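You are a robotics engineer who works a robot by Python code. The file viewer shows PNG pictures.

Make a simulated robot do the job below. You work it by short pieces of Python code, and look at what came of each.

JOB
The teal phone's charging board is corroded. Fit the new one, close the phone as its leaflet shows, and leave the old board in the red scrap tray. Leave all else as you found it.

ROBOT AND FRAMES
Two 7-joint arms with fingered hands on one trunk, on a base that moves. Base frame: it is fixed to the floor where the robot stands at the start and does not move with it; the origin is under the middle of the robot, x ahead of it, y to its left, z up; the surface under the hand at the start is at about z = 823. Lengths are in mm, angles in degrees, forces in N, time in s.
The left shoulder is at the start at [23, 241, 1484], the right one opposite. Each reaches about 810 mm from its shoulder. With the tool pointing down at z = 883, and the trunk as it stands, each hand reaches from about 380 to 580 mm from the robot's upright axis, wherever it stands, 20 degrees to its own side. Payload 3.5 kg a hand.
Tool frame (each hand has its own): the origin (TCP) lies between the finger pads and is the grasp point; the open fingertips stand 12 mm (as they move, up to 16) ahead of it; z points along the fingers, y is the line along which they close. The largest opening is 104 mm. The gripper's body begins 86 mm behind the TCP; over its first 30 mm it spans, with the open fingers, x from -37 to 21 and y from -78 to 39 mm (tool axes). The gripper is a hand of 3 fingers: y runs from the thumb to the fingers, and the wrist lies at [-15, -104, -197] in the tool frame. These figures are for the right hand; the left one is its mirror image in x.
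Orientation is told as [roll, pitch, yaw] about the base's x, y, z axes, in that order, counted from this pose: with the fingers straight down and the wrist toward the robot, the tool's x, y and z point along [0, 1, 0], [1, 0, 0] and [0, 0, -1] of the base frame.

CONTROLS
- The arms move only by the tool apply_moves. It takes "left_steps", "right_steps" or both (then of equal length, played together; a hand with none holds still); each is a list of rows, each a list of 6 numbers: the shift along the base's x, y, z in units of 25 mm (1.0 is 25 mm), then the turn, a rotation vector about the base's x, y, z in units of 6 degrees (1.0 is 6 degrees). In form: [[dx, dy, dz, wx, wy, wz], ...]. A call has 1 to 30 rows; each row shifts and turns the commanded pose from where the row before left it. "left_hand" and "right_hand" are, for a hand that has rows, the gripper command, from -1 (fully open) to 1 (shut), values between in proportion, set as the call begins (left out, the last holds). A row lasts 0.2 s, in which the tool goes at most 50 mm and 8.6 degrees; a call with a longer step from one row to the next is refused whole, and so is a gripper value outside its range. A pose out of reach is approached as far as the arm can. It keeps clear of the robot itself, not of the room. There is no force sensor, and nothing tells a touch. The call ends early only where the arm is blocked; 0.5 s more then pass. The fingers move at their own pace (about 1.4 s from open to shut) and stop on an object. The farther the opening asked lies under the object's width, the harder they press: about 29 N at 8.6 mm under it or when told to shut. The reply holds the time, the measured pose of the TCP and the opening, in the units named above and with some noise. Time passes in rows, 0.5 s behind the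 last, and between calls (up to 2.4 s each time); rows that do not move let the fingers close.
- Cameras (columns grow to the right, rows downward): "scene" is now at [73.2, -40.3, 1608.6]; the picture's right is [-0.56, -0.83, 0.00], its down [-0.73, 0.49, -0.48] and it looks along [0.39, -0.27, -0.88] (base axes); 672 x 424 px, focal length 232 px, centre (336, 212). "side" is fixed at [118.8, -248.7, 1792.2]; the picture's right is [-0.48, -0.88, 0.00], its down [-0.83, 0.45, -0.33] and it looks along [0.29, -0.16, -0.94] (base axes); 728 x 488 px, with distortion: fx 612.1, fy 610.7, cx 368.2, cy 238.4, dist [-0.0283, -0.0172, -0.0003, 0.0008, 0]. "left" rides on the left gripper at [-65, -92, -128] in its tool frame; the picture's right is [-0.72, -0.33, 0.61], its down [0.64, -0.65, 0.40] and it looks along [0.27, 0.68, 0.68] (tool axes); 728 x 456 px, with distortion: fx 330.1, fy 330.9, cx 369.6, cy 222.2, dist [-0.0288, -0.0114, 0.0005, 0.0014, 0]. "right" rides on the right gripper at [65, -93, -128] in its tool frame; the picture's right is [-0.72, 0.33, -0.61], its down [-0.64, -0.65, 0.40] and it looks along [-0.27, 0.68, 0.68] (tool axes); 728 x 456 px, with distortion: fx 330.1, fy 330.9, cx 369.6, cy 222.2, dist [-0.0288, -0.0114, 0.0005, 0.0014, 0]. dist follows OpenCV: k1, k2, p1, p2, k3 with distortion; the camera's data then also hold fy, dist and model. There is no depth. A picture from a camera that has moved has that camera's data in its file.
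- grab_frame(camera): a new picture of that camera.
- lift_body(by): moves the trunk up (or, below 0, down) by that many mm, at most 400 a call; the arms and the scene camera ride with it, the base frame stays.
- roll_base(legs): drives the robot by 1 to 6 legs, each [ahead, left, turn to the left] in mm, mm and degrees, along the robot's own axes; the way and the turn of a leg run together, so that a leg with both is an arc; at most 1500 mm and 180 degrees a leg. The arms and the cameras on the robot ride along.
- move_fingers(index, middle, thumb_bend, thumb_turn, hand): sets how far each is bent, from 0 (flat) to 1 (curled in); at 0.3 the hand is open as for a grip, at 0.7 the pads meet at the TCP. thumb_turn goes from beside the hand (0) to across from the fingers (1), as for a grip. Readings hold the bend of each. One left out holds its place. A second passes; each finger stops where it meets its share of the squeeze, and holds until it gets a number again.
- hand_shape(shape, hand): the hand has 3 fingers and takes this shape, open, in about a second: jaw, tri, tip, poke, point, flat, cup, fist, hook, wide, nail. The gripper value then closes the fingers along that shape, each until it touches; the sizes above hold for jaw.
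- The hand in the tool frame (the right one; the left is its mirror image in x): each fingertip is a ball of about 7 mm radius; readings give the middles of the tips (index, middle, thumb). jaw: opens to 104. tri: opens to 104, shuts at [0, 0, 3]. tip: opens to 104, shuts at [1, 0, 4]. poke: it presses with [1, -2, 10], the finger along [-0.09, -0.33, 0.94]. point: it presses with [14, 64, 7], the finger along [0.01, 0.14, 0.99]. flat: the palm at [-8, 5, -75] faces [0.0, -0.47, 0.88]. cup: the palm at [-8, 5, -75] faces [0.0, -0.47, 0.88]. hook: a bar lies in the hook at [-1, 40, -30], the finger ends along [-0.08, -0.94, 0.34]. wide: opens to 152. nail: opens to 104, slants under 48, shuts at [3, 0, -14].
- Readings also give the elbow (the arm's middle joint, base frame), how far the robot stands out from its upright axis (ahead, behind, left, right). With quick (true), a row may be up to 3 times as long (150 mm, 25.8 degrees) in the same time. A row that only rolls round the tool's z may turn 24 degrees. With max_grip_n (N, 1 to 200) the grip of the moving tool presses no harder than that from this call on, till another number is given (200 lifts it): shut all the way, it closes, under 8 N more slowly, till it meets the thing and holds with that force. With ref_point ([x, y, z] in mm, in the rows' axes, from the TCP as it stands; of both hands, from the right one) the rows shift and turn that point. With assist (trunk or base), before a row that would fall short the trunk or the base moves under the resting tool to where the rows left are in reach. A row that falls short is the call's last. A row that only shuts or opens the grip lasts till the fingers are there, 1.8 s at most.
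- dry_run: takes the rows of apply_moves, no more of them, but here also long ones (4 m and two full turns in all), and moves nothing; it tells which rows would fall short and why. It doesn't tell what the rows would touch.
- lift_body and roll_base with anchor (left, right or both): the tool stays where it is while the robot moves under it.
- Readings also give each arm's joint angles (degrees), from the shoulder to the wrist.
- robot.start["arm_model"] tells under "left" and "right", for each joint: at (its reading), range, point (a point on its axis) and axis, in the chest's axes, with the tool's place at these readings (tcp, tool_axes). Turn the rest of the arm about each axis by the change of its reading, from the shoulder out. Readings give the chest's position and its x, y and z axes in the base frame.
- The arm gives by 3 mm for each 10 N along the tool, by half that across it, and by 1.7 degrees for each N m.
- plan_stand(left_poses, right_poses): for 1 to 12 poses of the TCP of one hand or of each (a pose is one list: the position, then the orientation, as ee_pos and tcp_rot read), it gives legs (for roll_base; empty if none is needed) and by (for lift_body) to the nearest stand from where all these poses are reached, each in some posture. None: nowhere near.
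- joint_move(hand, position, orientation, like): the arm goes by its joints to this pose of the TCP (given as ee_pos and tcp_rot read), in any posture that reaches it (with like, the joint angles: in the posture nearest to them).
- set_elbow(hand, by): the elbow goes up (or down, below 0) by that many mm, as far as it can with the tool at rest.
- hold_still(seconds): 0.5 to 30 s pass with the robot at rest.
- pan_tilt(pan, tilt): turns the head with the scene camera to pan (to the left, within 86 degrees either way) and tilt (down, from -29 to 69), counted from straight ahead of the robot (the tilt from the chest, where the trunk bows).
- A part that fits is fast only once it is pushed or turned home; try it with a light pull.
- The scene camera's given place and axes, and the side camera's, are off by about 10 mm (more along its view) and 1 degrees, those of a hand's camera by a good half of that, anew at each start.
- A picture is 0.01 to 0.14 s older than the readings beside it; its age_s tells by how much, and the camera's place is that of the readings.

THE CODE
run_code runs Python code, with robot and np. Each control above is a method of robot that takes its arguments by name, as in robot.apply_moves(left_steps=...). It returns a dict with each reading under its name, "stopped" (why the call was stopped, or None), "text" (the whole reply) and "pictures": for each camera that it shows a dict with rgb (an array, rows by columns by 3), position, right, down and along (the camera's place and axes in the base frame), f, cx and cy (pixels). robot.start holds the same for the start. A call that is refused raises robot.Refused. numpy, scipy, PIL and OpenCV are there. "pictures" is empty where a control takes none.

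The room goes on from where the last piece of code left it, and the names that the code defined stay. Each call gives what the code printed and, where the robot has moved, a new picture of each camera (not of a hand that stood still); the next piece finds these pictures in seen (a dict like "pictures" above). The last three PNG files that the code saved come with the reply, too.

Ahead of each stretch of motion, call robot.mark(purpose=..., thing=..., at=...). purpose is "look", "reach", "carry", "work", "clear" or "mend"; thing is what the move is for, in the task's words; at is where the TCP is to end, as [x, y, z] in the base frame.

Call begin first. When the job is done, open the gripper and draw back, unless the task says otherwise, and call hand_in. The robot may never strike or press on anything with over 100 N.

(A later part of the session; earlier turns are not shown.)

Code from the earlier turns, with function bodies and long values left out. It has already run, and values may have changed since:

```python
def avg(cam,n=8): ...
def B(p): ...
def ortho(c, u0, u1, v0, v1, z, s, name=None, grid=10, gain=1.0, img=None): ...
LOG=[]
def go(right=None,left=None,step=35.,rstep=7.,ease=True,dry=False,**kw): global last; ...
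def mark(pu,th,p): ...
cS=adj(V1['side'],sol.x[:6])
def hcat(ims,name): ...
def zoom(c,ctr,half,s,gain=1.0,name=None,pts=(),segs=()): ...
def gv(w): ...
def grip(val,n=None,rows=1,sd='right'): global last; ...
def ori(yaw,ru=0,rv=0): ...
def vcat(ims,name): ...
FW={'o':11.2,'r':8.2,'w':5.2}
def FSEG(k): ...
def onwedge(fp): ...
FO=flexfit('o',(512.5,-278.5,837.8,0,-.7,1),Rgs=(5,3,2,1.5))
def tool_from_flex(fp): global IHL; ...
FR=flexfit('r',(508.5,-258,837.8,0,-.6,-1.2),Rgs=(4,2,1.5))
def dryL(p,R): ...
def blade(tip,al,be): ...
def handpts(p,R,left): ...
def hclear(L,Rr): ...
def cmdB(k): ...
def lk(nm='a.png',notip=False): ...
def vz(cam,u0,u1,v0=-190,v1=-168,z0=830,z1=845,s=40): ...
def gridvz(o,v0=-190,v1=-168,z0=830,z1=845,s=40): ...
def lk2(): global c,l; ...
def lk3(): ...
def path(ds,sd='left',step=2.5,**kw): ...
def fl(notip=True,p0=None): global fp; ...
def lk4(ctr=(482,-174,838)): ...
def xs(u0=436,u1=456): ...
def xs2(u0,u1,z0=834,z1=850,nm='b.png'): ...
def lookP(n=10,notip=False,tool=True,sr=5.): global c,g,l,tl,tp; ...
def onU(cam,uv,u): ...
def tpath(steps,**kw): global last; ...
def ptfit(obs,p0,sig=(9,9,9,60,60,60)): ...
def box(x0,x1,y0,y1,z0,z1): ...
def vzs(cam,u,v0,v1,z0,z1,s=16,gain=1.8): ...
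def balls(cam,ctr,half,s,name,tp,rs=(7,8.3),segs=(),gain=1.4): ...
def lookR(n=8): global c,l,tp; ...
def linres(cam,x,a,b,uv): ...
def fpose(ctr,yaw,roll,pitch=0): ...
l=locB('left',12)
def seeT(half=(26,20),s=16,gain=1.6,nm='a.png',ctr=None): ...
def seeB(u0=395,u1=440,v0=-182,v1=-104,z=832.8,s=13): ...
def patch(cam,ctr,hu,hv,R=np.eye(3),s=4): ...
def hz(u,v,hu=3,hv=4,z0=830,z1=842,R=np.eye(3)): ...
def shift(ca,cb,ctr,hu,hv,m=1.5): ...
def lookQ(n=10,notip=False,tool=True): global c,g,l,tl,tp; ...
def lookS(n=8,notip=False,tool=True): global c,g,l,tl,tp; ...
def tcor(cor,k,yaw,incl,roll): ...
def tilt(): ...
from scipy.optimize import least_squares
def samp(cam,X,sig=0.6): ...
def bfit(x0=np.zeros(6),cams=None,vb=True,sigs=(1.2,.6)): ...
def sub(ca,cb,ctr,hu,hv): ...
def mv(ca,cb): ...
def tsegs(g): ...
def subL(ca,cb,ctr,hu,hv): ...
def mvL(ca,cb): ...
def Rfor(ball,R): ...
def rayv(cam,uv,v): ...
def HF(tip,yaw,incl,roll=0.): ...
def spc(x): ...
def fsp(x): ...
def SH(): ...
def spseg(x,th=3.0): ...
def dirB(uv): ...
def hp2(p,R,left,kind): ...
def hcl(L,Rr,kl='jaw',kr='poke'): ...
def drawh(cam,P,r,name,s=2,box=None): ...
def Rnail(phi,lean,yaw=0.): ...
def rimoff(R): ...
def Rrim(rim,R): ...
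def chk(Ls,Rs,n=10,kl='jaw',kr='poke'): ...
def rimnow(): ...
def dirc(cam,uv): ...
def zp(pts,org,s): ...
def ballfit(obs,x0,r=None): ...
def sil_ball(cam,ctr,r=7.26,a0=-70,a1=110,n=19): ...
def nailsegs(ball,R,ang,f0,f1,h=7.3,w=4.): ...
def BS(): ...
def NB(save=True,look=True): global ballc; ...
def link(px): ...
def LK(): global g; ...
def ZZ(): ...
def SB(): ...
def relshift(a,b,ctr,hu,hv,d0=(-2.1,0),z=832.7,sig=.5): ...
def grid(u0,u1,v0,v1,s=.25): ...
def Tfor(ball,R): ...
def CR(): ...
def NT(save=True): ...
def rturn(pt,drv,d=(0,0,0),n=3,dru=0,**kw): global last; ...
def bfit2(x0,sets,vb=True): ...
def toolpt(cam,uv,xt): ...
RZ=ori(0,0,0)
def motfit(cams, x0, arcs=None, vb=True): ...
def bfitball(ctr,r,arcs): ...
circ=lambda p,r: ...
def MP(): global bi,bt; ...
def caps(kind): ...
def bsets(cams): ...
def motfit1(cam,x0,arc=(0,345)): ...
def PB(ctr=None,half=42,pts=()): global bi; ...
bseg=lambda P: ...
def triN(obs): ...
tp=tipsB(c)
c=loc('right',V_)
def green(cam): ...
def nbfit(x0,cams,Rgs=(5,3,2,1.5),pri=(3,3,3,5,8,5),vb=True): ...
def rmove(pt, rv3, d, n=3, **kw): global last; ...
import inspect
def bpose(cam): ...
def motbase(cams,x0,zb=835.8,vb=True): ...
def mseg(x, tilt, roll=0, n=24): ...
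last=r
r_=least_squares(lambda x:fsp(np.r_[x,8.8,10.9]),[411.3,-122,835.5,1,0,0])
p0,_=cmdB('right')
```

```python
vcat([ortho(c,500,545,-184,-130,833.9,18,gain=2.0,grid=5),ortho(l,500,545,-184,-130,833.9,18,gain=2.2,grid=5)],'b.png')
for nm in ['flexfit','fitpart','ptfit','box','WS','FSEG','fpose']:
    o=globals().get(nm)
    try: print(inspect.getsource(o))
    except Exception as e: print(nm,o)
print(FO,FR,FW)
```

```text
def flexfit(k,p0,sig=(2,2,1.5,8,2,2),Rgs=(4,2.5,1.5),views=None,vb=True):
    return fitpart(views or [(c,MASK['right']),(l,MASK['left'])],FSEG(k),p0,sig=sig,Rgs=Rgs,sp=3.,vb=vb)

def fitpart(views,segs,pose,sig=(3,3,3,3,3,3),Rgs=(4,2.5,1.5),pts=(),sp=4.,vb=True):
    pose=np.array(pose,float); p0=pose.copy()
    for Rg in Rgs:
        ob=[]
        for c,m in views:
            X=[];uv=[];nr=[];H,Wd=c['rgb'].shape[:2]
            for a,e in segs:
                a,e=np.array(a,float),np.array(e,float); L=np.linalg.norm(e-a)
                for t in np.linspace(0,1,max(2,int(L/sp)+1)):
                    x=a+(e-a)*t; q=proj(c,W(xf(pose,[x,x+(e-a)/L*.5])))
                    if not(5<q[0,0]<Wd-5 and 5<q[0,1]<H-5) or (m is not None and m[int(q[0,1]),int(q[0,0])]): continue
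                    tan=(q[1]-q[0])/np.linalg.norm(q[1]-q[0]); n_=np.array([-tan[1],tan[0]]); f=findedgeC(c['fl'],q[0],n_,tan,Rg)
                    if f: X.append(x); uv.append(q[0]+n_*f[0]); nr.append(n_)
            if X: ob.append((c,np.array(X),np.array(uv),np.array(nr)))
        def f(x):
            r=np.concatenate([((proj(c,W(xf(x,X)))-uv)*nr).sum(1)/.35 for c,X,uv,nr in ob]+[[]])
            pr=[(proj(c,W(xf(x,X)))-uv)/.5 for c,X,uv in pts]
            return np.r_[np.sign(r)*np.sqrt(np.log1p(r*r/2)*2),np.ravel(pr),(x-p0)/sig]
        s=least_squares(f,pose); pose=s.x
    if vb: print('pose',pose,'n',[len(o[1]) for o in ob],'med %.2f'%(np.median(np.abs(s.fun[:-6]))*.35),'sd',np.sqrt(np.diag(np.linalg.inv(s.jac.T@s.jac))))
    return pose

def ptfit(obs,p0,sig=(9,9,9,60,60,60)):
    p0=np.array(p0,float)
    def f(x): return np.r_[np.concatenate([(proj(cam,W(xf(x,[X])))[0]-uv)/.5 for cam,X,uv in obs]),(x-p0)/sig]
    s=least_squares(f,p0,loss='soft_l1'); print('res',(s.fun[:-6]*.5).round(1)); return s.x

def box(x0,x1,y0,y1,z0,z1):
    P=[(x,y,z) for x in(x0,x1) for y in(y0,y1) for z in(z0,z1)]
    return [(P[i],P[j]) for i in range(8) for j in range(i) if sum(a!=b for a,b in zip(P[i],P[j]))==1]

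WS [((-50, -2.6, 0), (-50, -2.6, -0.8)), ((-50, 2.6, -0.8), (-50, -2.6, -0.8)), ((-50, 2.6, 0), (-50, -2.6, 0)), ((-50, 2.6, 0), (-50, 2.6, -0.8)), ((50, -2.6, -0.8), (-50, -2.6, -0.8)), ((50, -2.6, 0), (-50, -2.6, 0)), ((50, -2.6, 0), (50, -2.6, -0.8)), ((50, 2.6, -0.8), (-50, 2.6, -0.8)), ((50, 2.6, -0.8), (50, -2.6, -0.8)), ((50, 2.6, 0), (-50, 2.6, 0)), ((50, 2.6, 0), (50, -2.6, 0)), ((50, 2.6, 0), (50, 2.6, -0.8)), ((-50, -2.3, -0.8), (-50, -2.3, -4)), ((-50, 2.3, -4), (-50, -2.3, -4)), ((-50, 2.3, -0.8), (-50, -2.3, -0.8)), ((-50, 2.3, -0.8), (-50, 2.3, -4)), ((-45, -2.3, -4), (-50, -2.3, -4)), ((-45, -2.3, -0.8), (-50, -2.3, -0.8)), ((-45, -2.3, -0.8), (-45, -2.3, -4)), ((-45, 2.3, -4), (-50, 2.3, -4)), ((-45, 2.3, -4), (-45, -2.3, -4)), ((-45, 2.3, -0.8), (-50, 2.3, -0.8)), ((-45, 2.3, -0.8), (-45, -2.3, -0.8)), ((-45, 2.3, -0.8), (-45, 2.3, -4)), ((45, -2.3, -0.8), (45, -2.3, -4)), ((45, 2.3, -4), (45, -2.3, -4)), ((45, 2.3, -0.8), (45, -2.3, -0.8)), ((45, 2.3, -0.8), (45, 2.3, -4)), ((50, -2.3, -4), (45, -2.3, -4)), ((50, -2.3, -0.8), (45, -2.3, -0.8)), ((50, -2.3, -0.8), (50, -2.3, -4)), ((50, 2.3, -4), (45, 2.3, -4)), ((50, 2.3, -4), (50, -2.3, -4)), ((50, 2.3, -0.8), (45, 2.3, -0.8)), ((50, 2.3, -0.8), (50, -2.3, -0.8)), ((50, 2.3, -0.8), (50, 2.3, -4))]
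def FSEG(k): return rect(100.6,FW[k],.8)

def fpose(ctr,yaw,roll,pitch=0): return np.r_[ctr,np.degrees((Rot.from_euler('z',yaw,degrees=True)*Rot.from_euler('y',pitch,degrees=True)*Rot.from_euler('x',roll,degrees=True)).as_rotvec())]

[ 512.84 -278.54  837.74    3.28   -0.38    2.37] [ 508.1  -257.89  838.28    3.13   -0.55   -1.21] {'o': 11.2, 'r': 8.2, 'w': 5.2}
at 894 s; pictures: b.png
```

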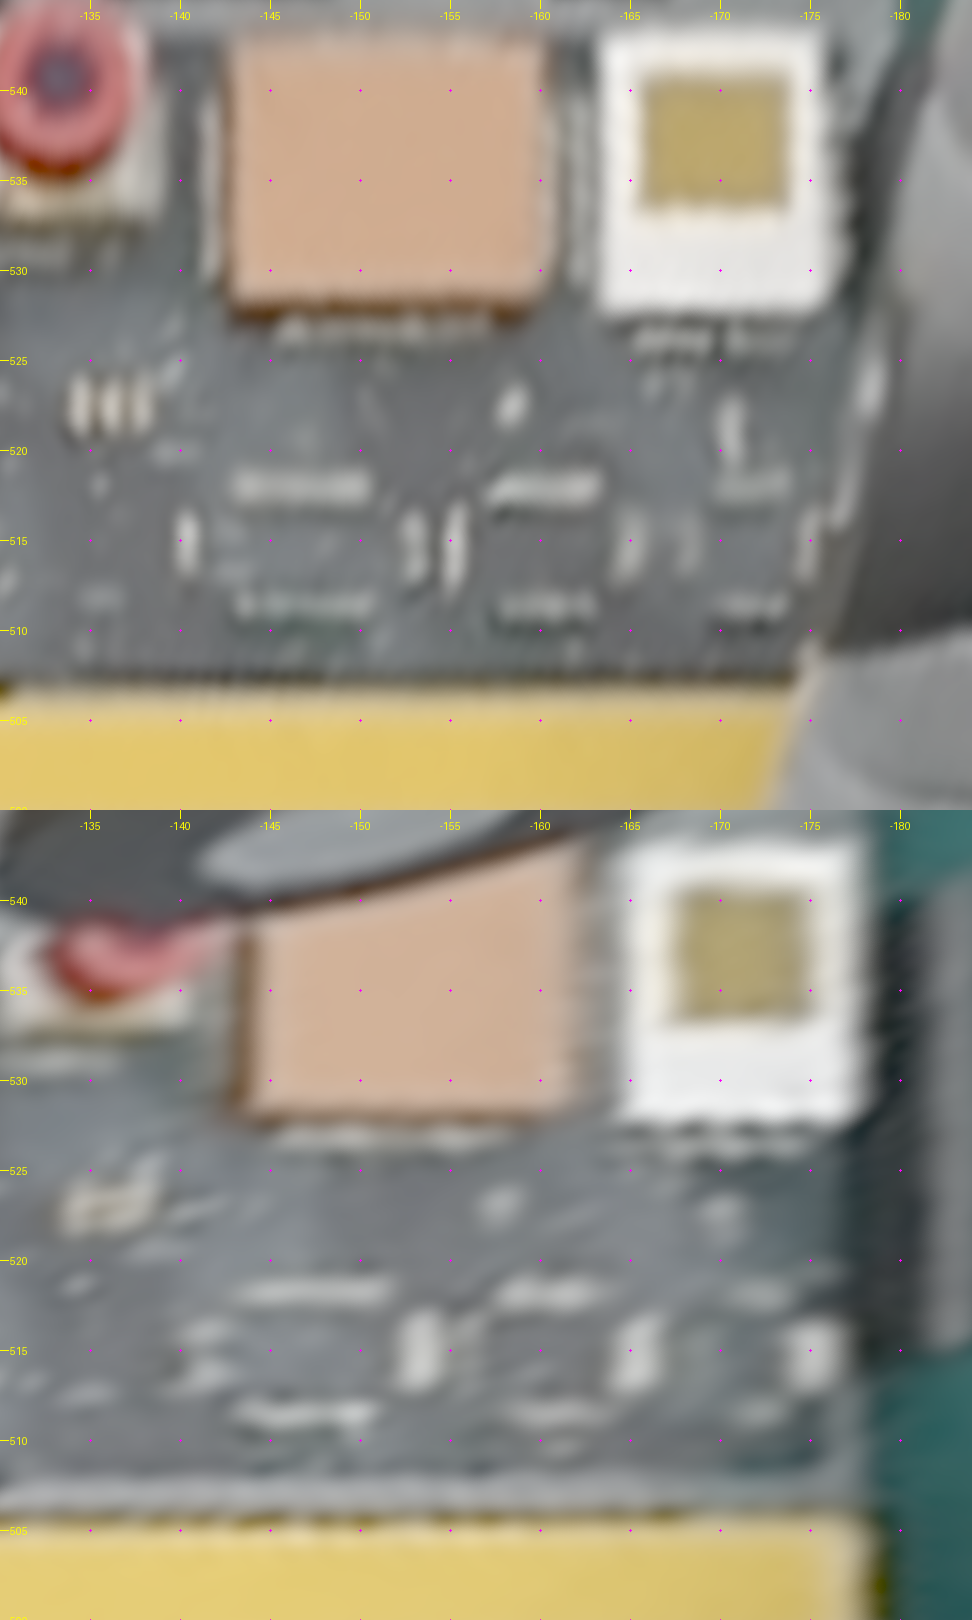

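```python
SOCK={'o':((419.65,-146.3),(514.8,-146.7)),'r':((420.0,-159.8),(514.8,-160.1)),'w':((420.15,-171.2),(514.8,-171.5))}
mark('reach','white flex cable',[409,-467,830])
go(right=[([440,-320,874],RZ),([411,-467,864],RZ)],step=35)
r=robot.hand_shape(shape='nail',hand='right'); last=r
go(right=[([409,-467,852],RZ)],step=3,right_hand=gv(14),max_grip_n=20)
go(right=[([409,-467,840],RZ)],step=6)
lookS(tool=False)
hcat([zoom(c,[409,-455,836],(100,90),5,gain=1.2,pts=[tp[0],tp[2]]),ortho(c,385,435,-510,-395,836.5,7,gain=1.2).rotate(90,expand=True).resize((391,900))],'a.png')
ortho(c,390,430,-510,-395,836.5,14,gain=1.0,name='b.png',grid=5)
```

```text
right t 896.0 bench [ 409.98 -463.57  864.4 ] [-0.1  -0.1  -0.18] w 0.0 tips [[2.5, 0.5, 3.0], [-8.8, -3.7, -46.5], [6.9, -3.2, -40.4]] bend [0.71, 0.93, 1.0, 1.0] stop None []
right t 898.7 bench [ 409.41 -464.96  851.4 ] [-0.2  -0.1  -0.18] w 19.5 tips [[2.3, 15.2, -14.3], [-8.8, -3.7, -46.5], [2.3, -20.2, -14.5]] bend [0.73, 0.93, 0.5, 1.0] stop None []
right t 899.6 bench [ 408.87 -464.07  838.2 ] [-0.2  -0.1  -0.28] w 14.1 tips [[2.9, 13.9, -13.3], [-8.8, -3.7, -46.5], [1.5, -14.4, -15.2]] bend [0.73, 0.93, 0.5, 1.0] stop None []
R [ 408.68 -465.32  839.18] idx [ 422.58 -462.46  852.48] th [ 394.27 -463.71  854.36] | L [520.64 -40.47 868.14] -cmd [ 0.64 -0.47  0.14] model [433.12 -41.71 858.07]
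origin (246, 171) s 5;
at 900 s; pictures: scene, right, side, a.png, b.png
```

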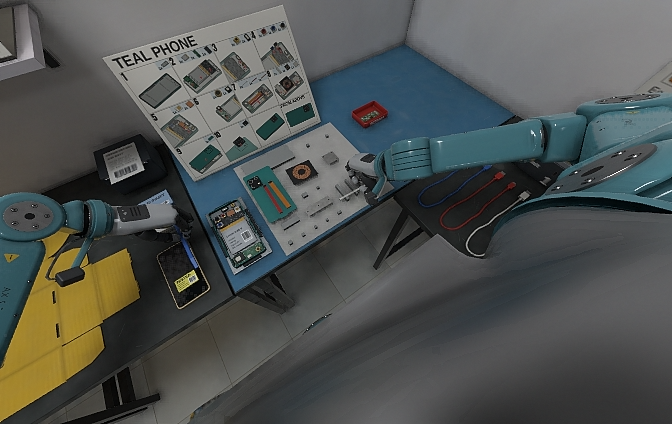

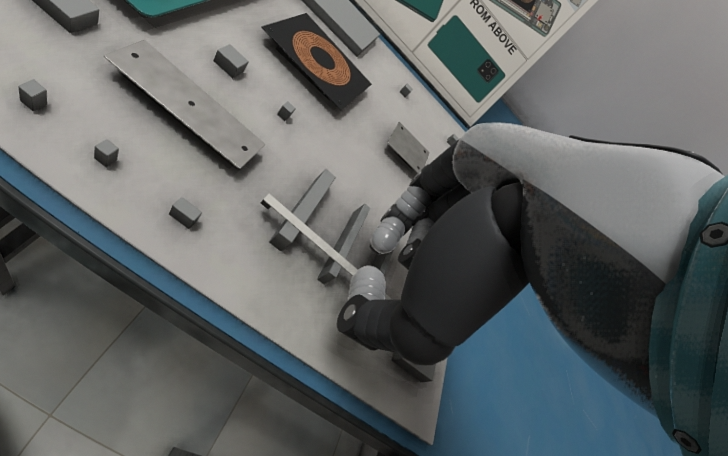

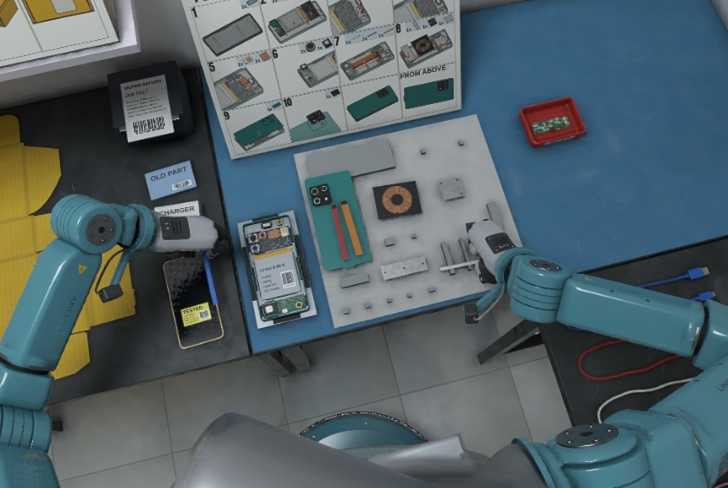

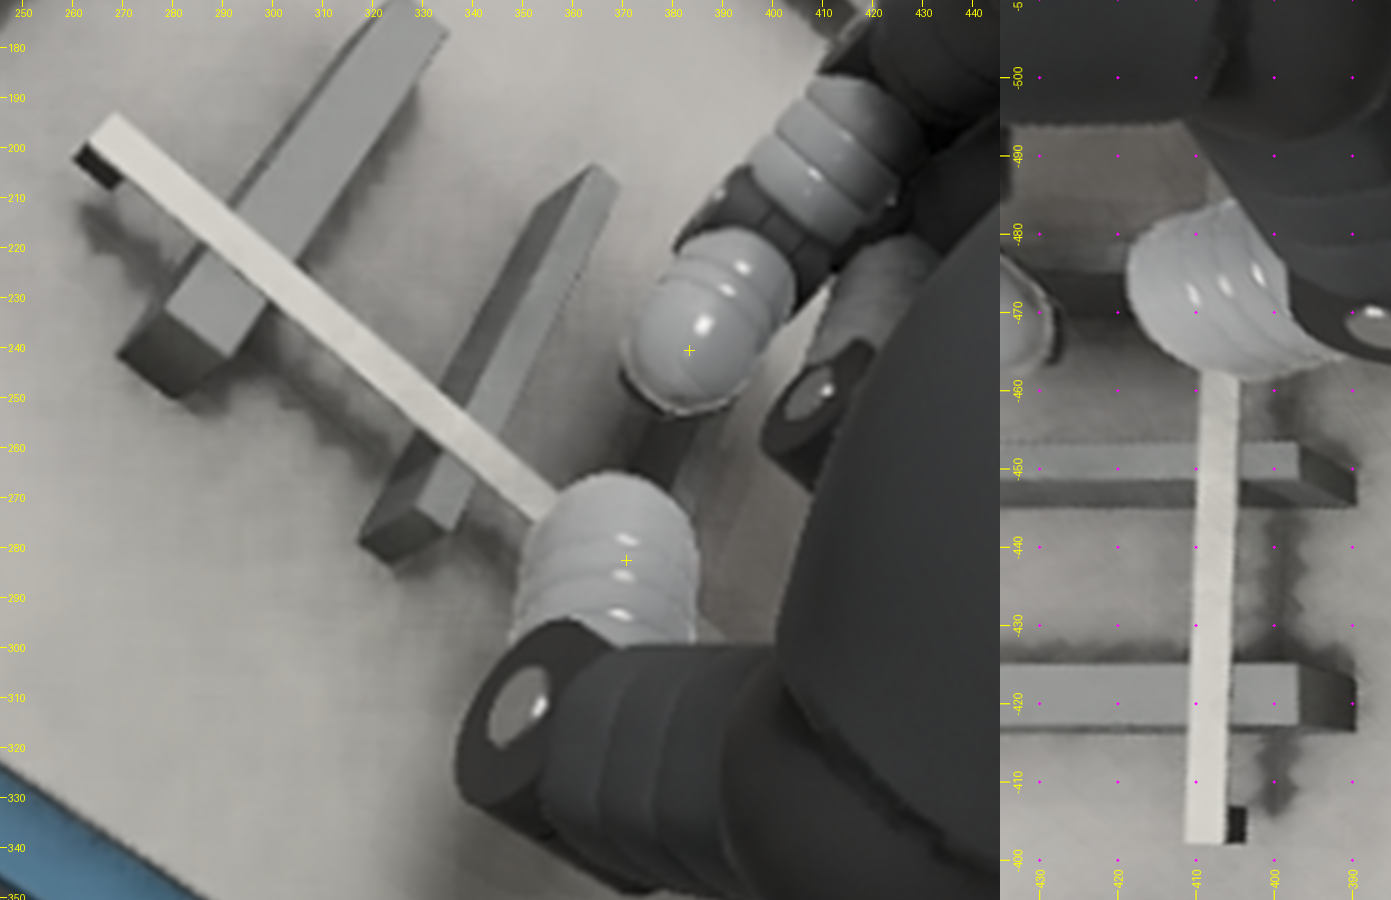

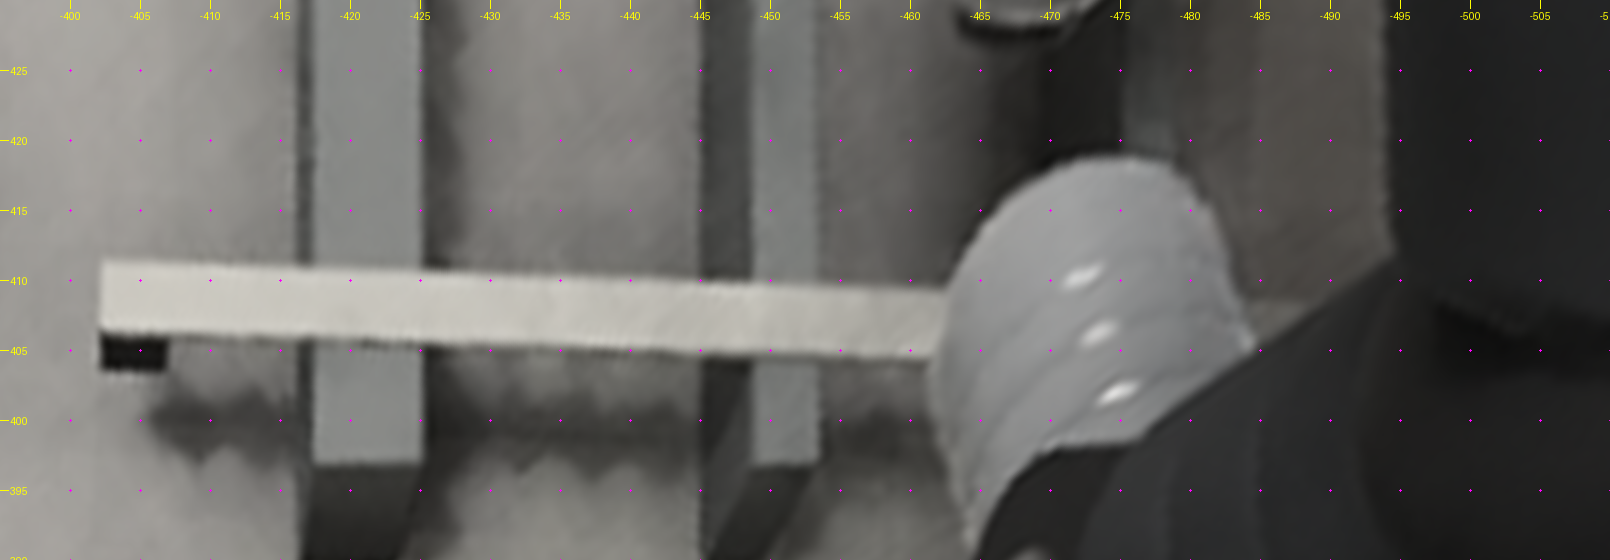

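```python
for i,r in enumerate(LOG):
    p=B(np.array(r['right_ee_pos'],float))
    if r['time_s']<850 and (abs(p[1]+461)<12 and abs(p[0]-409)<10):
        print(i,r['time_s'],p.round(1),r['right_width'],r['right_shape'],np.round(r['right_fingertips'],1).tolist()); i0=i
for r in LOG[i0-14:i0-2]:
    print(r['time_s'],B(np.array(r['right_ee_pos'],float)).round(1),np.round(r['right_tcp_rot'],0),r['right_width'],r['right_shape'])
```

```text
318.0 [ 448.4 -391.9  886.9] [ 0. -0. 35.] 31.5 nail
318.9 [ 448.3 -391.8  886.9] [ 0. -0. 35.] 31.5 nail
319.6 [ 448.3 -391.9  886.9] [ 0. -0. 35.] 31.5 nail
320.2 [ 448.3 -391.8  886.9] [ 0. -0. 35.] 31.5 nail
321.3 [ 448.1 -391.6  887. ] [ 0. -0. 35.] 31.5 nail
323.1 [ 448.3 -391.8  886.9] [ 0. -0. 35.] 31.5 nail
324.6 [ 448.3 -391.7  886.9] [ 0. -0. 35.] 31.5 nail
325.8 [ 448.2 -391.5  887.1] [ 0. -0. 35.] 31.5 nail
328.3 [ 450.  -424.5  886.5] [ 0. -0. 35.] 31.5 nail
329.1 [ 449.9 -424.2  886.3] [ 0. -0. 35.] 31.5 nail
329.8 [ 449.9 -424.2  886.5] [ 0. -0. 35.] 31.5 nail
330.5 [ 449.9 -424.1  886.4] [ 0. -0. 35.] 31.5 nail
at 900 s; pictures: none, as the robot has not moved
```

```python
p0,_=cmdB('right'); R1=ori(-1.6)
go(right=[(p0+[-1.3,-0.5,-5],R1),(p0+[-1.3,-0.5,-10.4],R1)],step=4,ease=False)
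lookS(tool=False)
zoom(c,[407,-463,837],(50,45),9,gain=1.2,pts=[tp[0],tp[2]],name='a.png')
ortho(c,390,430,-510,-395,836.5,14,gain=1.0,name='b.png',grid=5)
```

```text
right t 900.7 bench [ 407.3  -464.39  827.6 ] [ 0.    0.   -1.88] w 14.1 tips [[2.9, 13.9, -13.3], [-8.8, -3.7, -46.5], [1.5, -14.4, -15.2]] bend [0.73, 0.93, 0.5, 1.0] stop None []
R [ 408.15 -466.25  828.99] idx [ 422.14 -463.82  842.29] th [ 393.81 -464.27  844.19] | L [520.64 -40.45 868.15] -cmd [ 0.64 -0.45  0.15] model [433.12 -41.68 858.08]
origin (318, 220) s 9;
at 901 s; pictures: scene, right, side, a.png, b.png
```

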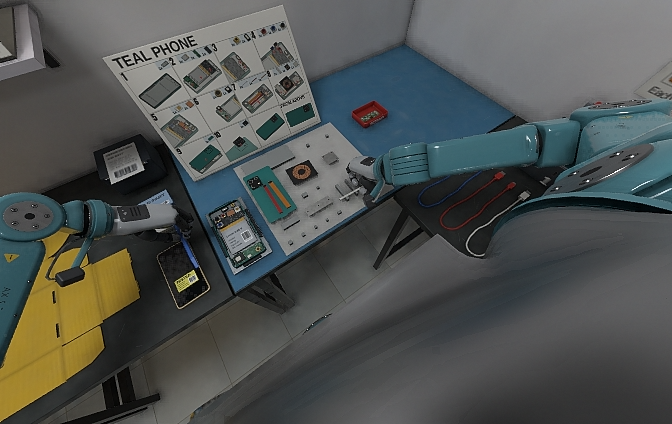

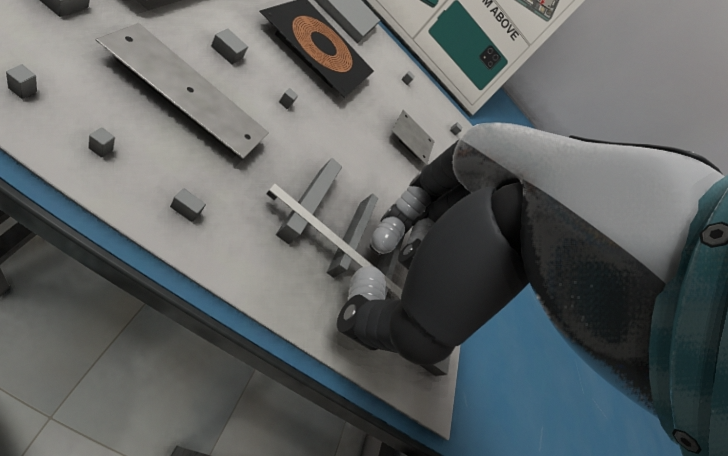

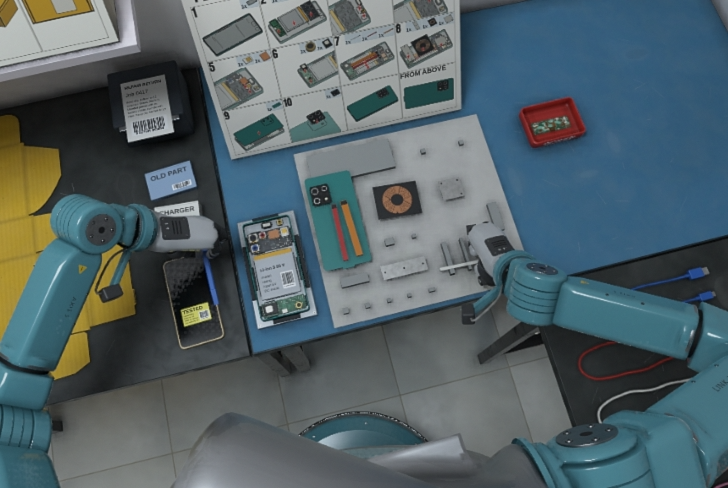

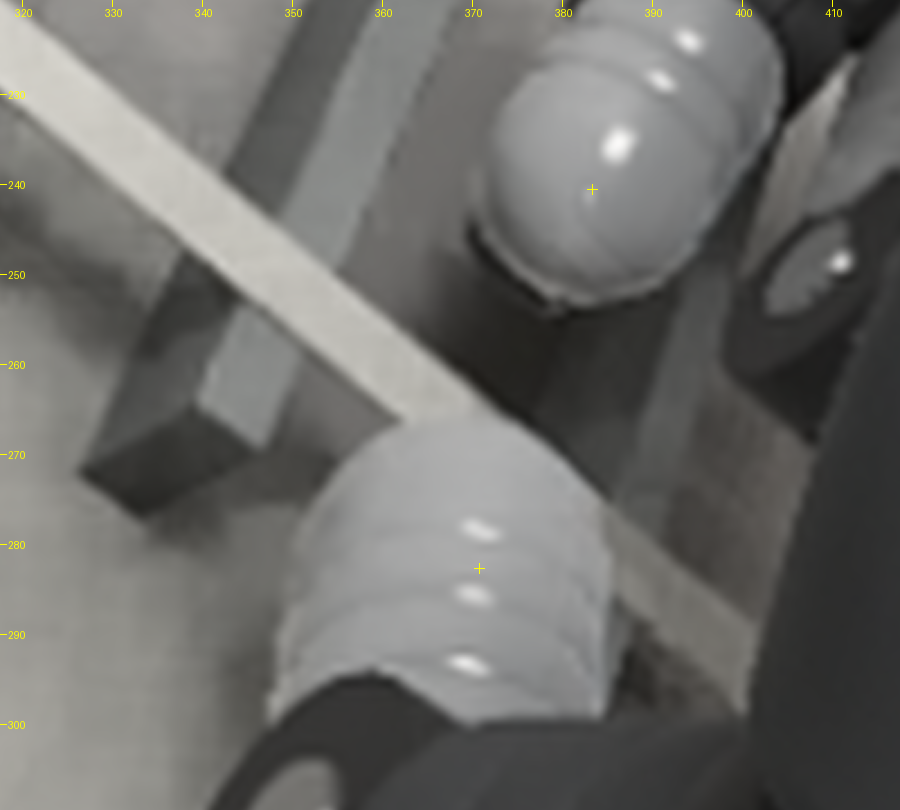

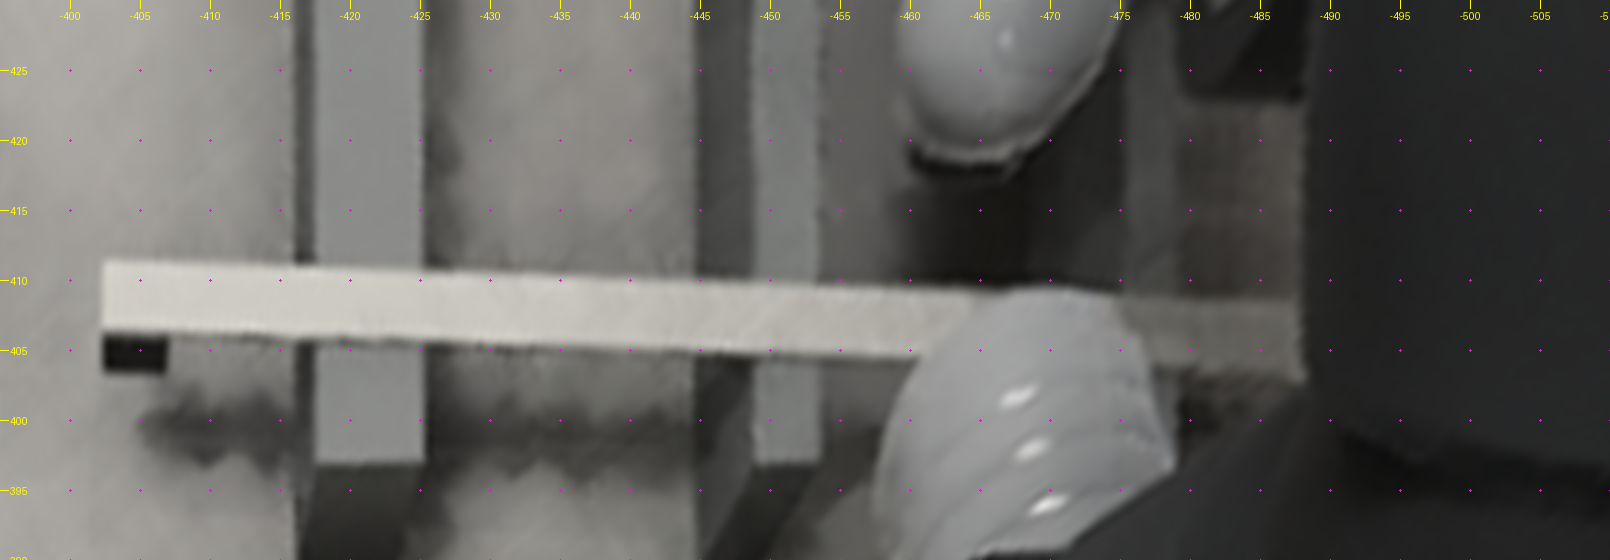

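```python
prev=None
for i,r in enumerate(LOG):
    if r['right_shape']=='nail':
        t=np.array(r['right_fingertips']); d=round(float(np.linalg.norm(t[0]-t[2])),1)
        if prev is None or abs(d-prev)>0.8:
            print(i,r['time_s'],B(np.array(r['right_ee_pos'],float)).round(0),r['right_width'],d,t[0].round(1),t[2].round(1))
        prev=d
```

```text
.  -11.7]
88 122.9 [ 464. -135.  835.] 52.5 58.0 [  1.2  27.  -11.7] [  0.4 -31.  -12.6]
89 123.7 [ 467. -134.  834.] 52.6 61.0 [  1.2  27.  -11.7] [ -0.4 -34.  -12. ]
90 124.7 [ 472. -136.  835.] 53.6 69.4 [ 0.3 32.7 -9.9] [ -0.6 -36.7  -9.6]
91 126.0 [ 474. -135.  835.] 52.5 66.3 [ 0.3 32.7 -9.9] [  0.3 -33.6 -11.7]
92 127.1 [ 474. -134.  835.] 56.1 71.6 [ 0.  35.1 -6.5] [  0.1 -36.5  -8.9]
93 128.0 [ 477. -133.  836.] 56.3 73.1 [ 0.  35.1 -6.5] [ -0.8 -38.   -8.7]
94 129.0 [ 478. -133.  833.] 53.9 65.9 [ 0.8 31.8 -9.9] [ -0.1 -34.1 -11. ]
95 130.1 [ 478. -134.  844.] 53.8 64.9 [-0.1 32.1 -8.8] [ -0.1 -32.8 -10.9]
96 133.1 [ 546. -356.  833.] 47.3 61.9 [  0.6  30.7 -14.2] [  0.8 -31.2 -12.8]
97 135.7 [ 485. -171.  843.] 56.9 71.5 [ 0.1 35.3 -6.8] [ -0.1 -36.2  -8.2]
100 137.7 [ 486. -167.  837.] 54.3 67.1 [ 0.4 33.  -9. ] [  0.2 -34.1 -10. ]
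102 141.3 [ 544. -364.  833.] 54.3 65.5 [ 0.3 31.4 -8.8] [  0.2 -34.1 -10. ]
104 143.3 [ 546. -366.  830.] 60.6 71.2 [ 0.5 35.8 -3.6] [ -0.9 -35.4  -5.8]
105 145.5 [ 516. -154.  844.] 59.9 75.0 [-0.7 36.9 -5.3] [  0.6 -38.1  -6. ]
106 146.3 [ 516. -155.  844.] 58.7 57.5 [ 1.2 28.1 -5.7] [  0.1 -29.4  -7. ]
107 146.8 [ 516. -155.  844.] 55.4 68.2 [-0.2 33.5 -8.3] [ -0.3 -34.7  -7.8]
108 147.6 [ 516. -154.  837.] 56.4 70.4 [ 0.  34.6 -8.4] [  0.3 -35.8  -9.2]
109 148.2 [ 511. -154.  837.] 56.1 71.3 [ 0.3 35.5 -8.4] [  0.3 -35.8  -9.2]
111 149.9 [ 510. -153.  838.] 55.6 70.4 [-0.4 35.6 -8.5] [ -0.9 -34.8 -10.2]
112 151.3 [ 515. -155.  836.] 56.4 72.0 [-0.4 35.6 -8.5] [  0.5 -36.4  -9.8]
114 153.6 [ 508. -155.  838.] 55.7 69.9 [ 0.4 34.  -8.6] [ -0.6 -35.9  -9.7]
116 155.9 [ 432. -150.  837.] 40.8 54.9 [  1.1  26.8 -13.9] [  1.  -28.1 -14.6]
119 159.7 [ 432. -148.  830.] 41.1 53.7 [  1.7  25.6 -14.2] [  1.  -28.1 -14.6]
120 161.7 [ 431. -149.  831.] 40.9 55.6 [  1.8  27.5 -13.3] [  1.  -28.1 -14.6]
127 169.1 [ 384. -143.  834.] 41.3 55.2 [  0.   27.1 -14.3] [  1.  -28.1 -14.6]
129 172.1 [ 395. -364.  827.] 20.2 34.8 [  3.   16.7 -14.1] [  1.7 -18.1 -14.5]
131 174.8 [ 393. -361.  816.] 4.3 19.4 [  3.5   7.2 -13.9] [  3.2 -12.1 -16. ]
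132 178.7 [ 642. -152.  876.] 3.8 18.1 [  3.5   7.2 -13.9] [  3.  -10.9 -14.7]
133 179.6 [ 640. -158.  866.] 3.6 19.4 [  3.9   8.  -13.6] [  2.3 -11.3 -15.2]
138 186.4 [ 522. -131.  869.] 0.0 13.2 [  4.7   5.  -14.1] [  3.3  -8.1 -15.5]
139 189.8 [ 498. -155.  833.] 42.2 57.8 [  0.6  28.8 -14.3] [  0.5 -29.  -14.9]
141 191.7 [ 508. -152.  829.] 43.1 58.9 [  0.6  28.8 -14.3] [  1.3 -30.1 -15.4]
142 192.1 [ 508. -152.  829.] 42.2 57.0 [  1.   27.6 -13.7] [  1.3 -29.4 -15. ]
143 193.5 [ 511. -153.  828.] 30.1 46.2 [  2.   21.  -14.5] [  0.8 -25.2 -14.8]
144 194.4 [ 509. -154.  837.] 27.8 43.1 [  1.9  20.1 -13.9] [  2.4 -23.  -15.2]
147 200.4 [ 547. -462.  825.] 45.1 59.1 [  1.   29.7 -14.6] [  0.5 -29.4 -15.3]
148 201.3 [ 536. -463.  824.] 41.9 57.9 [  0.7  28.4 -12.9] [  0.5 -29.4 -15.3]
152 207.3 [ 553. -461.  826.] 11.2 24.1 [  3.5   7.9 -15.4] [  2.  -16.1 -16.5]
153 208.5 [ 560. -463.  826.] 12.5 25.5 [  2.4  12.6 -14.4] [  2.3 -12.9 -15. ]
155 210.0 [ 566. -465.  826.] 25.6 41.5 [  1.9  18.9 -13.1] [  3.4 -22.6 -14.2]
156 213.4 [ 418. -176.  870.] 35.4 50.0 [  2.3  23.2 -14.1] [  0.8 -26.8 -15.5]
168 228.6 [ 368. -142.  874.] 78.0 95.2 [ 0.5 47.   4.3] [  0.5 -48.2   3. ]
175 236.1 [ 415. -174.  891.] 78.3 95.5 [ 0.1 47.3  3.1] [  0.5 -48.2   3. ]
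184 253.8 [ 378. -148.  868.] 88.5 93.7 [ 1.2 45.7  6.1] [  0.5 -48.    3.4]
185 255.3 [ 379. -146.  858.] 79.8 95.7 [ 0.9 48.1  3.6] [ -0.1 -47.6   3.6]
186 256.4 [ 390. -146.  855.] 80.3 93.3 [ 0.1 45.6  3.9] [  0.4 -47.7   3.9]
187 257.9 [ 409. -146.  856.] 83.1 94.5 [ 0.7 46.8  4.1] [  0.4 -47.7   3.9]
189 260.1 [ 443. -141.  864.] 35.2 49.5 [  1.7  23.5 -13.8] [  0.9 -26.  -15.1]
192 263.5 [ 450. -139.  832.] 17.5 34.9 [  1.9  15.6 -12.9] [  1.4 -19.2 -15. ]
197 269.3 [ 427. -348.  825.] 31.5 47.1 [  1.4  23.  -14.1] [  1.3 -24.1 -14.7]
250 342.3 [ 491. -267.  884.] 24.6 40.6 [  1.7  19.5 -14.3] [  3.5 -21.  -16.1]
271 374.2 [ 466. -200.  867.] 22.3 33.6 [  2.7  16.6 -13.2] [  1.5 -16.9 -15.2]
272 375.7 [ 466. -200.  867.] 17.4 32.0 [  2.7  15.8 -13.9] [  1.8 -16.1 -15.6]
438 639.8 [ 453. -137.  880.] 95.0 111.7 [ 0.5 55.5  2.9] [  0.3 -56.2   2.9]
439 641.6 [ 454. -151.  835.] 38.8 50.7 [  2.2  25.7 -13.7] [  2.2 -25.  -15.1]
440 642.5 [ 454. -149.  829.] 32.2 47.9 [  2.2  23.5 -13.9] [  0.9 -24.4 -14.4]
441 644.7 [ 453. -149.  830.] 16.4 32.9 [  2.7  15.  -12.9] [  3.4 -17.9 -14.4]
445 650.9 [ 479. -334.  829.] 24.1 40.2 [  1.5  19.6 -12.6] [  1.9 -20.6 -14.3]
469 680.4 [ 390. -121.  860.] 98.3 114.0 [-1.1 57.2  3.3] [  0.9 -56.8   2.2]
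470 682.1 [ 388. -120.  841.] 57.3 71.7 [-0.7 35.3 -6.7] [ -0.4 -36.4  -6.5]
473 686.3 [ 386. -122.  838.] 57.1 73.6 [ 0.  37.2 -7. ] [ -0.2 -36.4  -8.5]
475 689.0 [ 381. -120.  841.] 56.7 71.9 [ 0.7 35.5 -7.2] [ -0.2 -36.4  -8.5]
477 690.6 [ 386. -121.  837.] 56.6 70.6 [ 0.  34.2 -8.2] [ -0.2 -36.4  -8.5]
478 691.7 [ 383. -122.  838.] 57.0 72.4 [-0.6 36.  -6.8] [ -0.2 -36.4  -8.5]
480 694.7 [ 387. -122.  848.] 61.1 74.9 [-0.4 36.8 -3.5] [  0.3 -38.1  -5.1]
481 696.3 [ 383. -122.  844.] 64.6 81.2 [ 0.3 40.3 -1. ] [  0.2 -40.9  -2.7]
482 697.6 [ 383. -121.  838.] 64.6 79.6 [ 0.1 38.7 -1.5] [  0.2 -40.9  -2.7]
483 698.8 [ 380. -122.  838.] 64.9 82.4 [ 0.  41.5 -1.9] [  0.2 -40.9  -2.7]
484 700.3 [ 379. -122.  837.] 65.0 84.3 [ 0.6 43.4 -0.8] [  0.2 -40.9  -2.7]
485 701.7 [ 378. -122.  840.] 65.2 80.6 [ 0.5 39.7 -0.4] [  0.2 -40.9  -2.7]
487 704.4 [ 374. -124.  842.] 63.9 70.7 [-0.1 29.8 -2.5] [  0.2 -40.9  -2.7]
488 706.0 [ 379. -120.  842.] 64.8 79.7 [-0.3 38.8 -1.2] [  0.2 -40.9  -2.7]
489 707.8 [ 377. -120.  838.] 64.8 81.9 [ 0.3 41.  -0.9] [  0.2 -40.9  -2.7]
491 711.4 [ 373. -120.  844.] 65.0 79.8 [-0.5 38.9 -1.3] [  0.2 -40.9  -2.7]
497 721.0 [ 382. -125.  856.] 62.1 77.4 [ 0.7 38.4 -4.5] [  0.7 -39.   -3.2]
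499 724.6 [ 380. -122.  836.] 62.6 78.7 [ 0.3 39.7 -1.8] [  0.7 -39.   -3.2]
500 725.8 [ 378. -121.  835.] 62.4 82.4 [-0.3 43.4 -3.1] [  0.7 -39.   -3.2]
501 727.3 [ 371. -120.  845.] 62.0 76.1 [ 0.2 37.1 -2.1] [  0.7 -39.   -3.2]
502 729.4 [ 372. -122.  851.] 62.4 77.0 [ 0. 38. -3.] [  0.7 -39.   -3.2]
503 731.0 [ 454. -120.  841.] 54.7 69.4 [ 0.1 34.1 -8.3] [  0.4 -35.3 -10.2]
504 732.2 [ 451. -123.  832.] 54.6 70.8 [-0.4 35.5 -8.4] [  0.4 -35.3 -10.2]
506 733.6 [ 454. -123.  834.] 55.3 72.3 [-0.4 35.5 -8.4] [  0.2 -36.8  -8.6]
510 737.1 [ 460. -123.  835.] 54.5 67.4 [-0.5 34.  -8.5] [  0.3 -33.4 -10.7]
511 738.5 [ 443. -148.  863.] 54.8 68.8 [ 0.6 33.8 -8.8] [  0.  -35.  -10.6]
546 797.4 [ 452. -144.  868.] 93.0 110.8 [ 1.  55.   3.3] [  0.1 -55.8   1.7]
547 799.2 [ 453. -145.  843.] 34.6 50.2 [  2.2  24.  -14.4] [  1.5 -26.2 -15.2]
548 800.5 [ 456. -145.  829.] 30.4 44.2 [  1.7  21.  -14.6] [  2.1 -23.2 -14.6]
549 801.2 [ 458. -144.  829.] 31.1 45.5 [  1.6  22.3 -15. ] [  2.1 -23.2 -14.6]
550 803.5 [ 458. -144.  829.] 20.6 34.6 [  3.2  16.8 -14. ] [  2.6 -17.8 -14.5]
552 808.6 [ 621. -660.  862.] 19.0 33.6 [  3.3  15.8 -14. ] [  2.6 -17.8 -14.5]
554 811.7 [ 621. -668.  844.] 31.9 46.6 [  2.3  22.7 -13.6] [  1.9 -23.9 -15.3]
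556 815.2 [ 471. -397.  844.] 28.6 43.0 [  1.2  21.5 -13.1] [  1.8 -21.5 -15. ]
558 817.7 [ 466. -404.  816.] 26.4 41.4 [  2.2  19.7 -14. ] [  2.3 -21.7 -15.8]
559 819.5 [ 466. -404.  817.] 14.7 29.8 [  3.5  13.5 -13.8] [  2.9 -16.3 -14.5]
565 827.5 [ 450. -135.  829.] 25.0 39.0 [  3.5  18.8 -13.9] [  3.5 -20.2 -15.6]
566 828.9 [ 446. -150.  865.] 25.4 40.1 [  1.8  19.8 -14. ] [  3.5 -20.2 -15.6]
596 875.9 [ 477. -336.  852.] 33.7 47.6 [  1.8  22.4 -13.5] [  0.7 -25.1 -15.4]
597 877.0 [ 478. -335.  835.] 30.5 45.4 [  1.8  22.4 -13.5] [  1.4 -23.  -14.5]
599 880.2 [ 478. -336.  826.] 12.3 28.2 [  3.2  12.6 -13.2] [  3.6 -15.6 -14.8]
603 885.9 [ 413. -122.  835.] 24.2 39.7 [  2.7  19.5 -14.6] [  2.1 -20.2 -14.3]
610 898.7 [ 409. -465.  851.] 19.5 35.4 [  2.3  15.2 -14.3] [  2.3 -20.2 -14.5]
611 899.6 [ 409. -464.  838.] 14.1 28.4 [  2.9  13.9 -13.3] [  1.5 -14.4 -15.2]
at 901 s; pictures: none, as the robot has not moved
```

```python
path([(-0.9,0,-0.3)],sd='right',step=1)
grip(1,5,rows=6)
lookS(tool=False)
zoom(c,[407,-463,837],(50,45),9,gain=1.2,pts=[tp[0],tp[2]],name='a.png')
ortho(c,390,430,-510,-395,836.5,14,gain=1.0,name='b.png',grid=5)
```

```text
right t 901.1 bench [ 408.34 -465.97  828.8 ] [ 0.    0.   -1.88] w 14.1 tips [[2.9, 13.9, -13.3], [-8.8, -3.7, -46.5], [1.5, -14.4, -15.2]] bend [0.73, 0.93, 0.5, 1.0] stop None []
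right t 903.5 bench [ 408.41 -465.85  828.9 ] [ 0.    0.   -1.88] w 0.0 tips [[3.6, 4.6, -14.5], [-9.5, -2.8, -55.9], [2.6, -9.5, -15.1]] bend [0.76, 0.99, 0.5, 1.0] stop None []
R [ 407.79 -467.16  828.61] idx [ 412.47 -463.69  843.12] th [ 398.35 -464.23  843.69] | L [520.61 -40.51 868.06] -cmd [ 0.61 -0.51  0.06] model [433.09 -41.74 858.  ]
origin (317, 218) s 9;
at 903 s; pictures: scene, right, side, a.png, b.png
```

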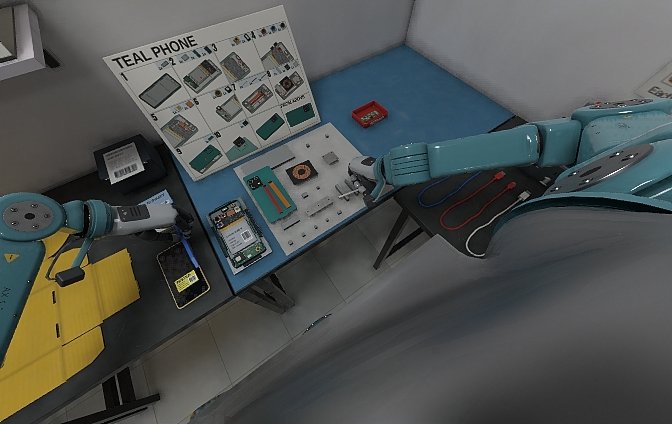

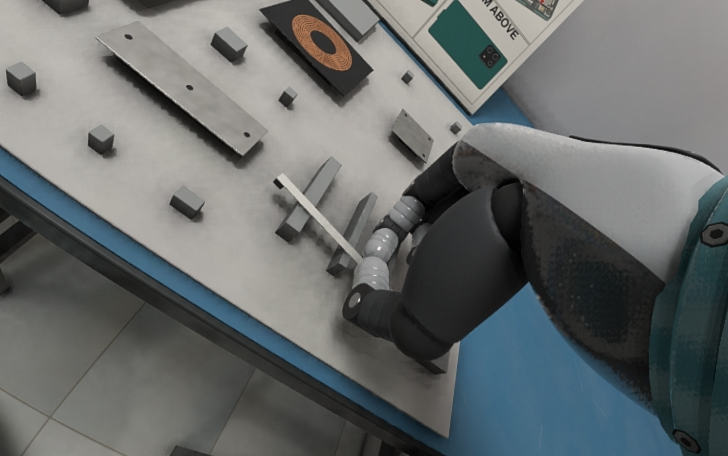

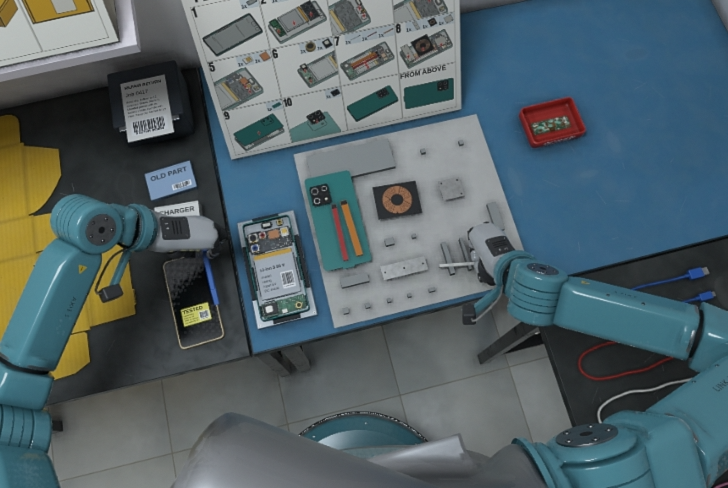

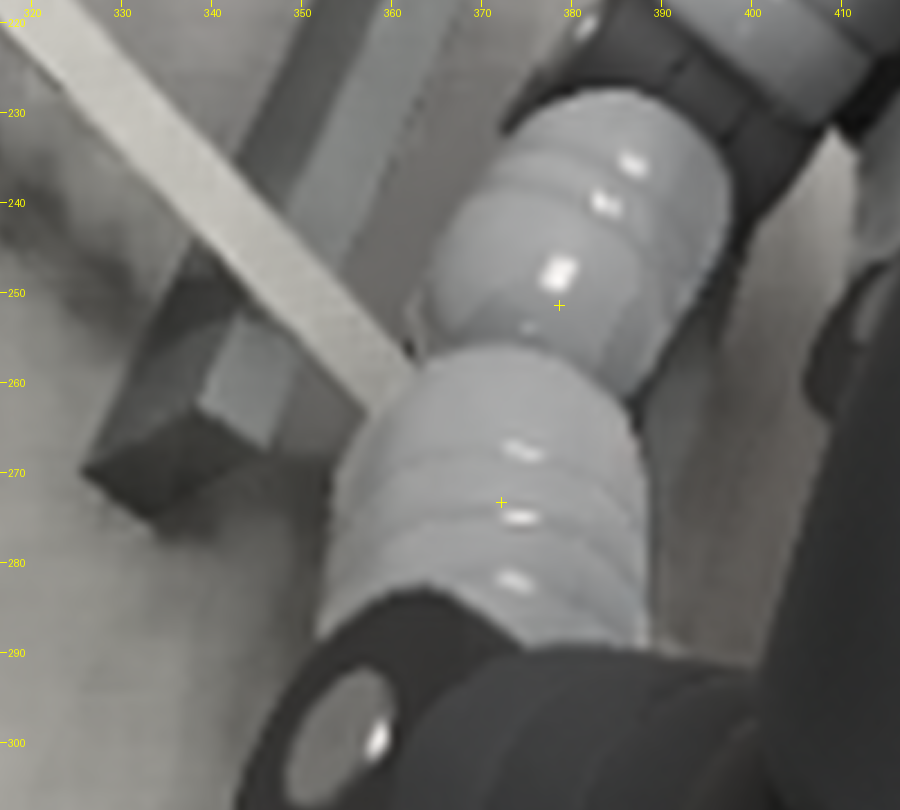

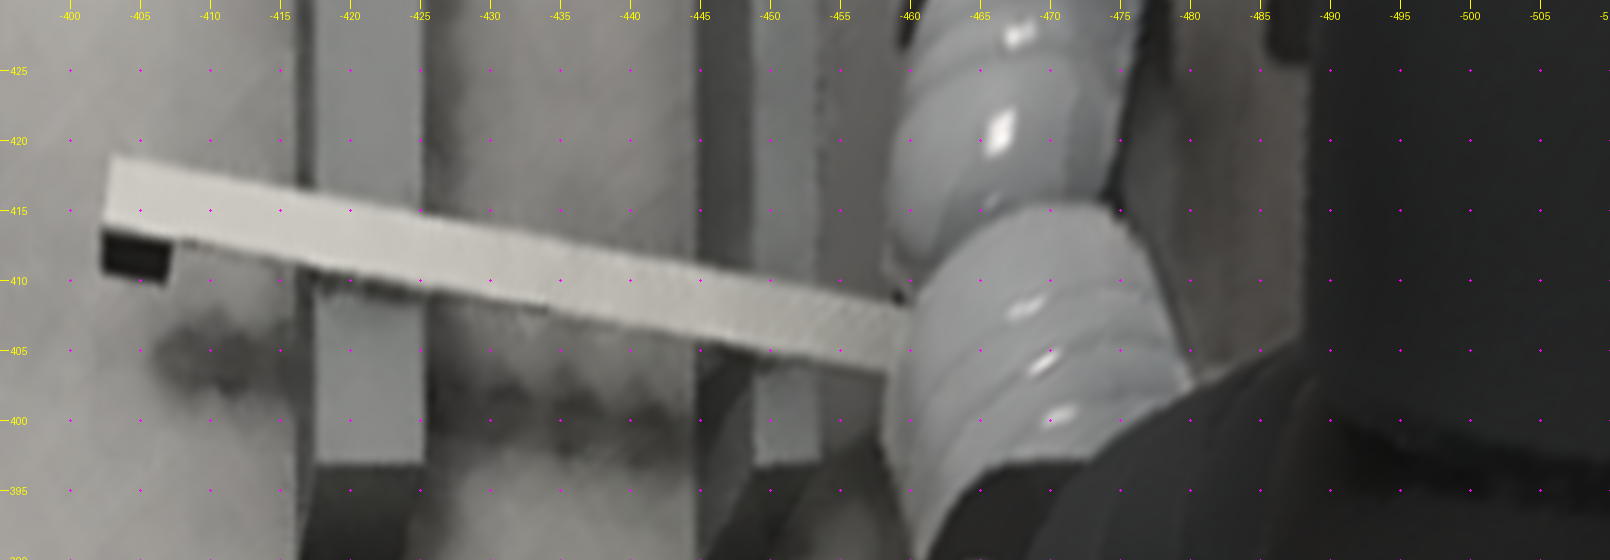

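```python
mark('carry','white flex cable',[479,-171.5,836])
path([(0,0,14)],sd='right',step=5)
lookS(tool=False)
zoom(c,c['tcp']+[0,15,8],(100,90),5,gain=1.2,pts=[tp[0],tp[2]],name='a.png')
sv=avg('side',6); cS2=dict(cS); cS2['rgb']=sv['rgb']; cS2['fl']=sv['fl']
zoom(cS2,c['tcp']+[0,5,8],(45,35),12,gain=1.2,name='b.png')
```

```text
right t 904.4 bench [ 407.43 -465.28  843.8 ] [ 0.    0.   -1.88] w 0.0 tips [[3.6, 4.6, -14.5], [-9.2, -3.6, -56.8], [2.6, -9.5, -15.1]] bend [0.76, 0.99, 0.5, 1.0] stop None []
R [ 407.35 -466.23  843.26] idx [ 412.04 -462.75  857.76] th [ 397.91 -463.28  858.34] | L [520.68 -40.35 868.23] -cmd [ 0.68 -0.35  0.23] model [433.16 -41.56 858.16]
origin (251, 159) s 5; origin (434, 224) s 12;
at 904 s; pictures: scene, right, side, a.png, b.png
```

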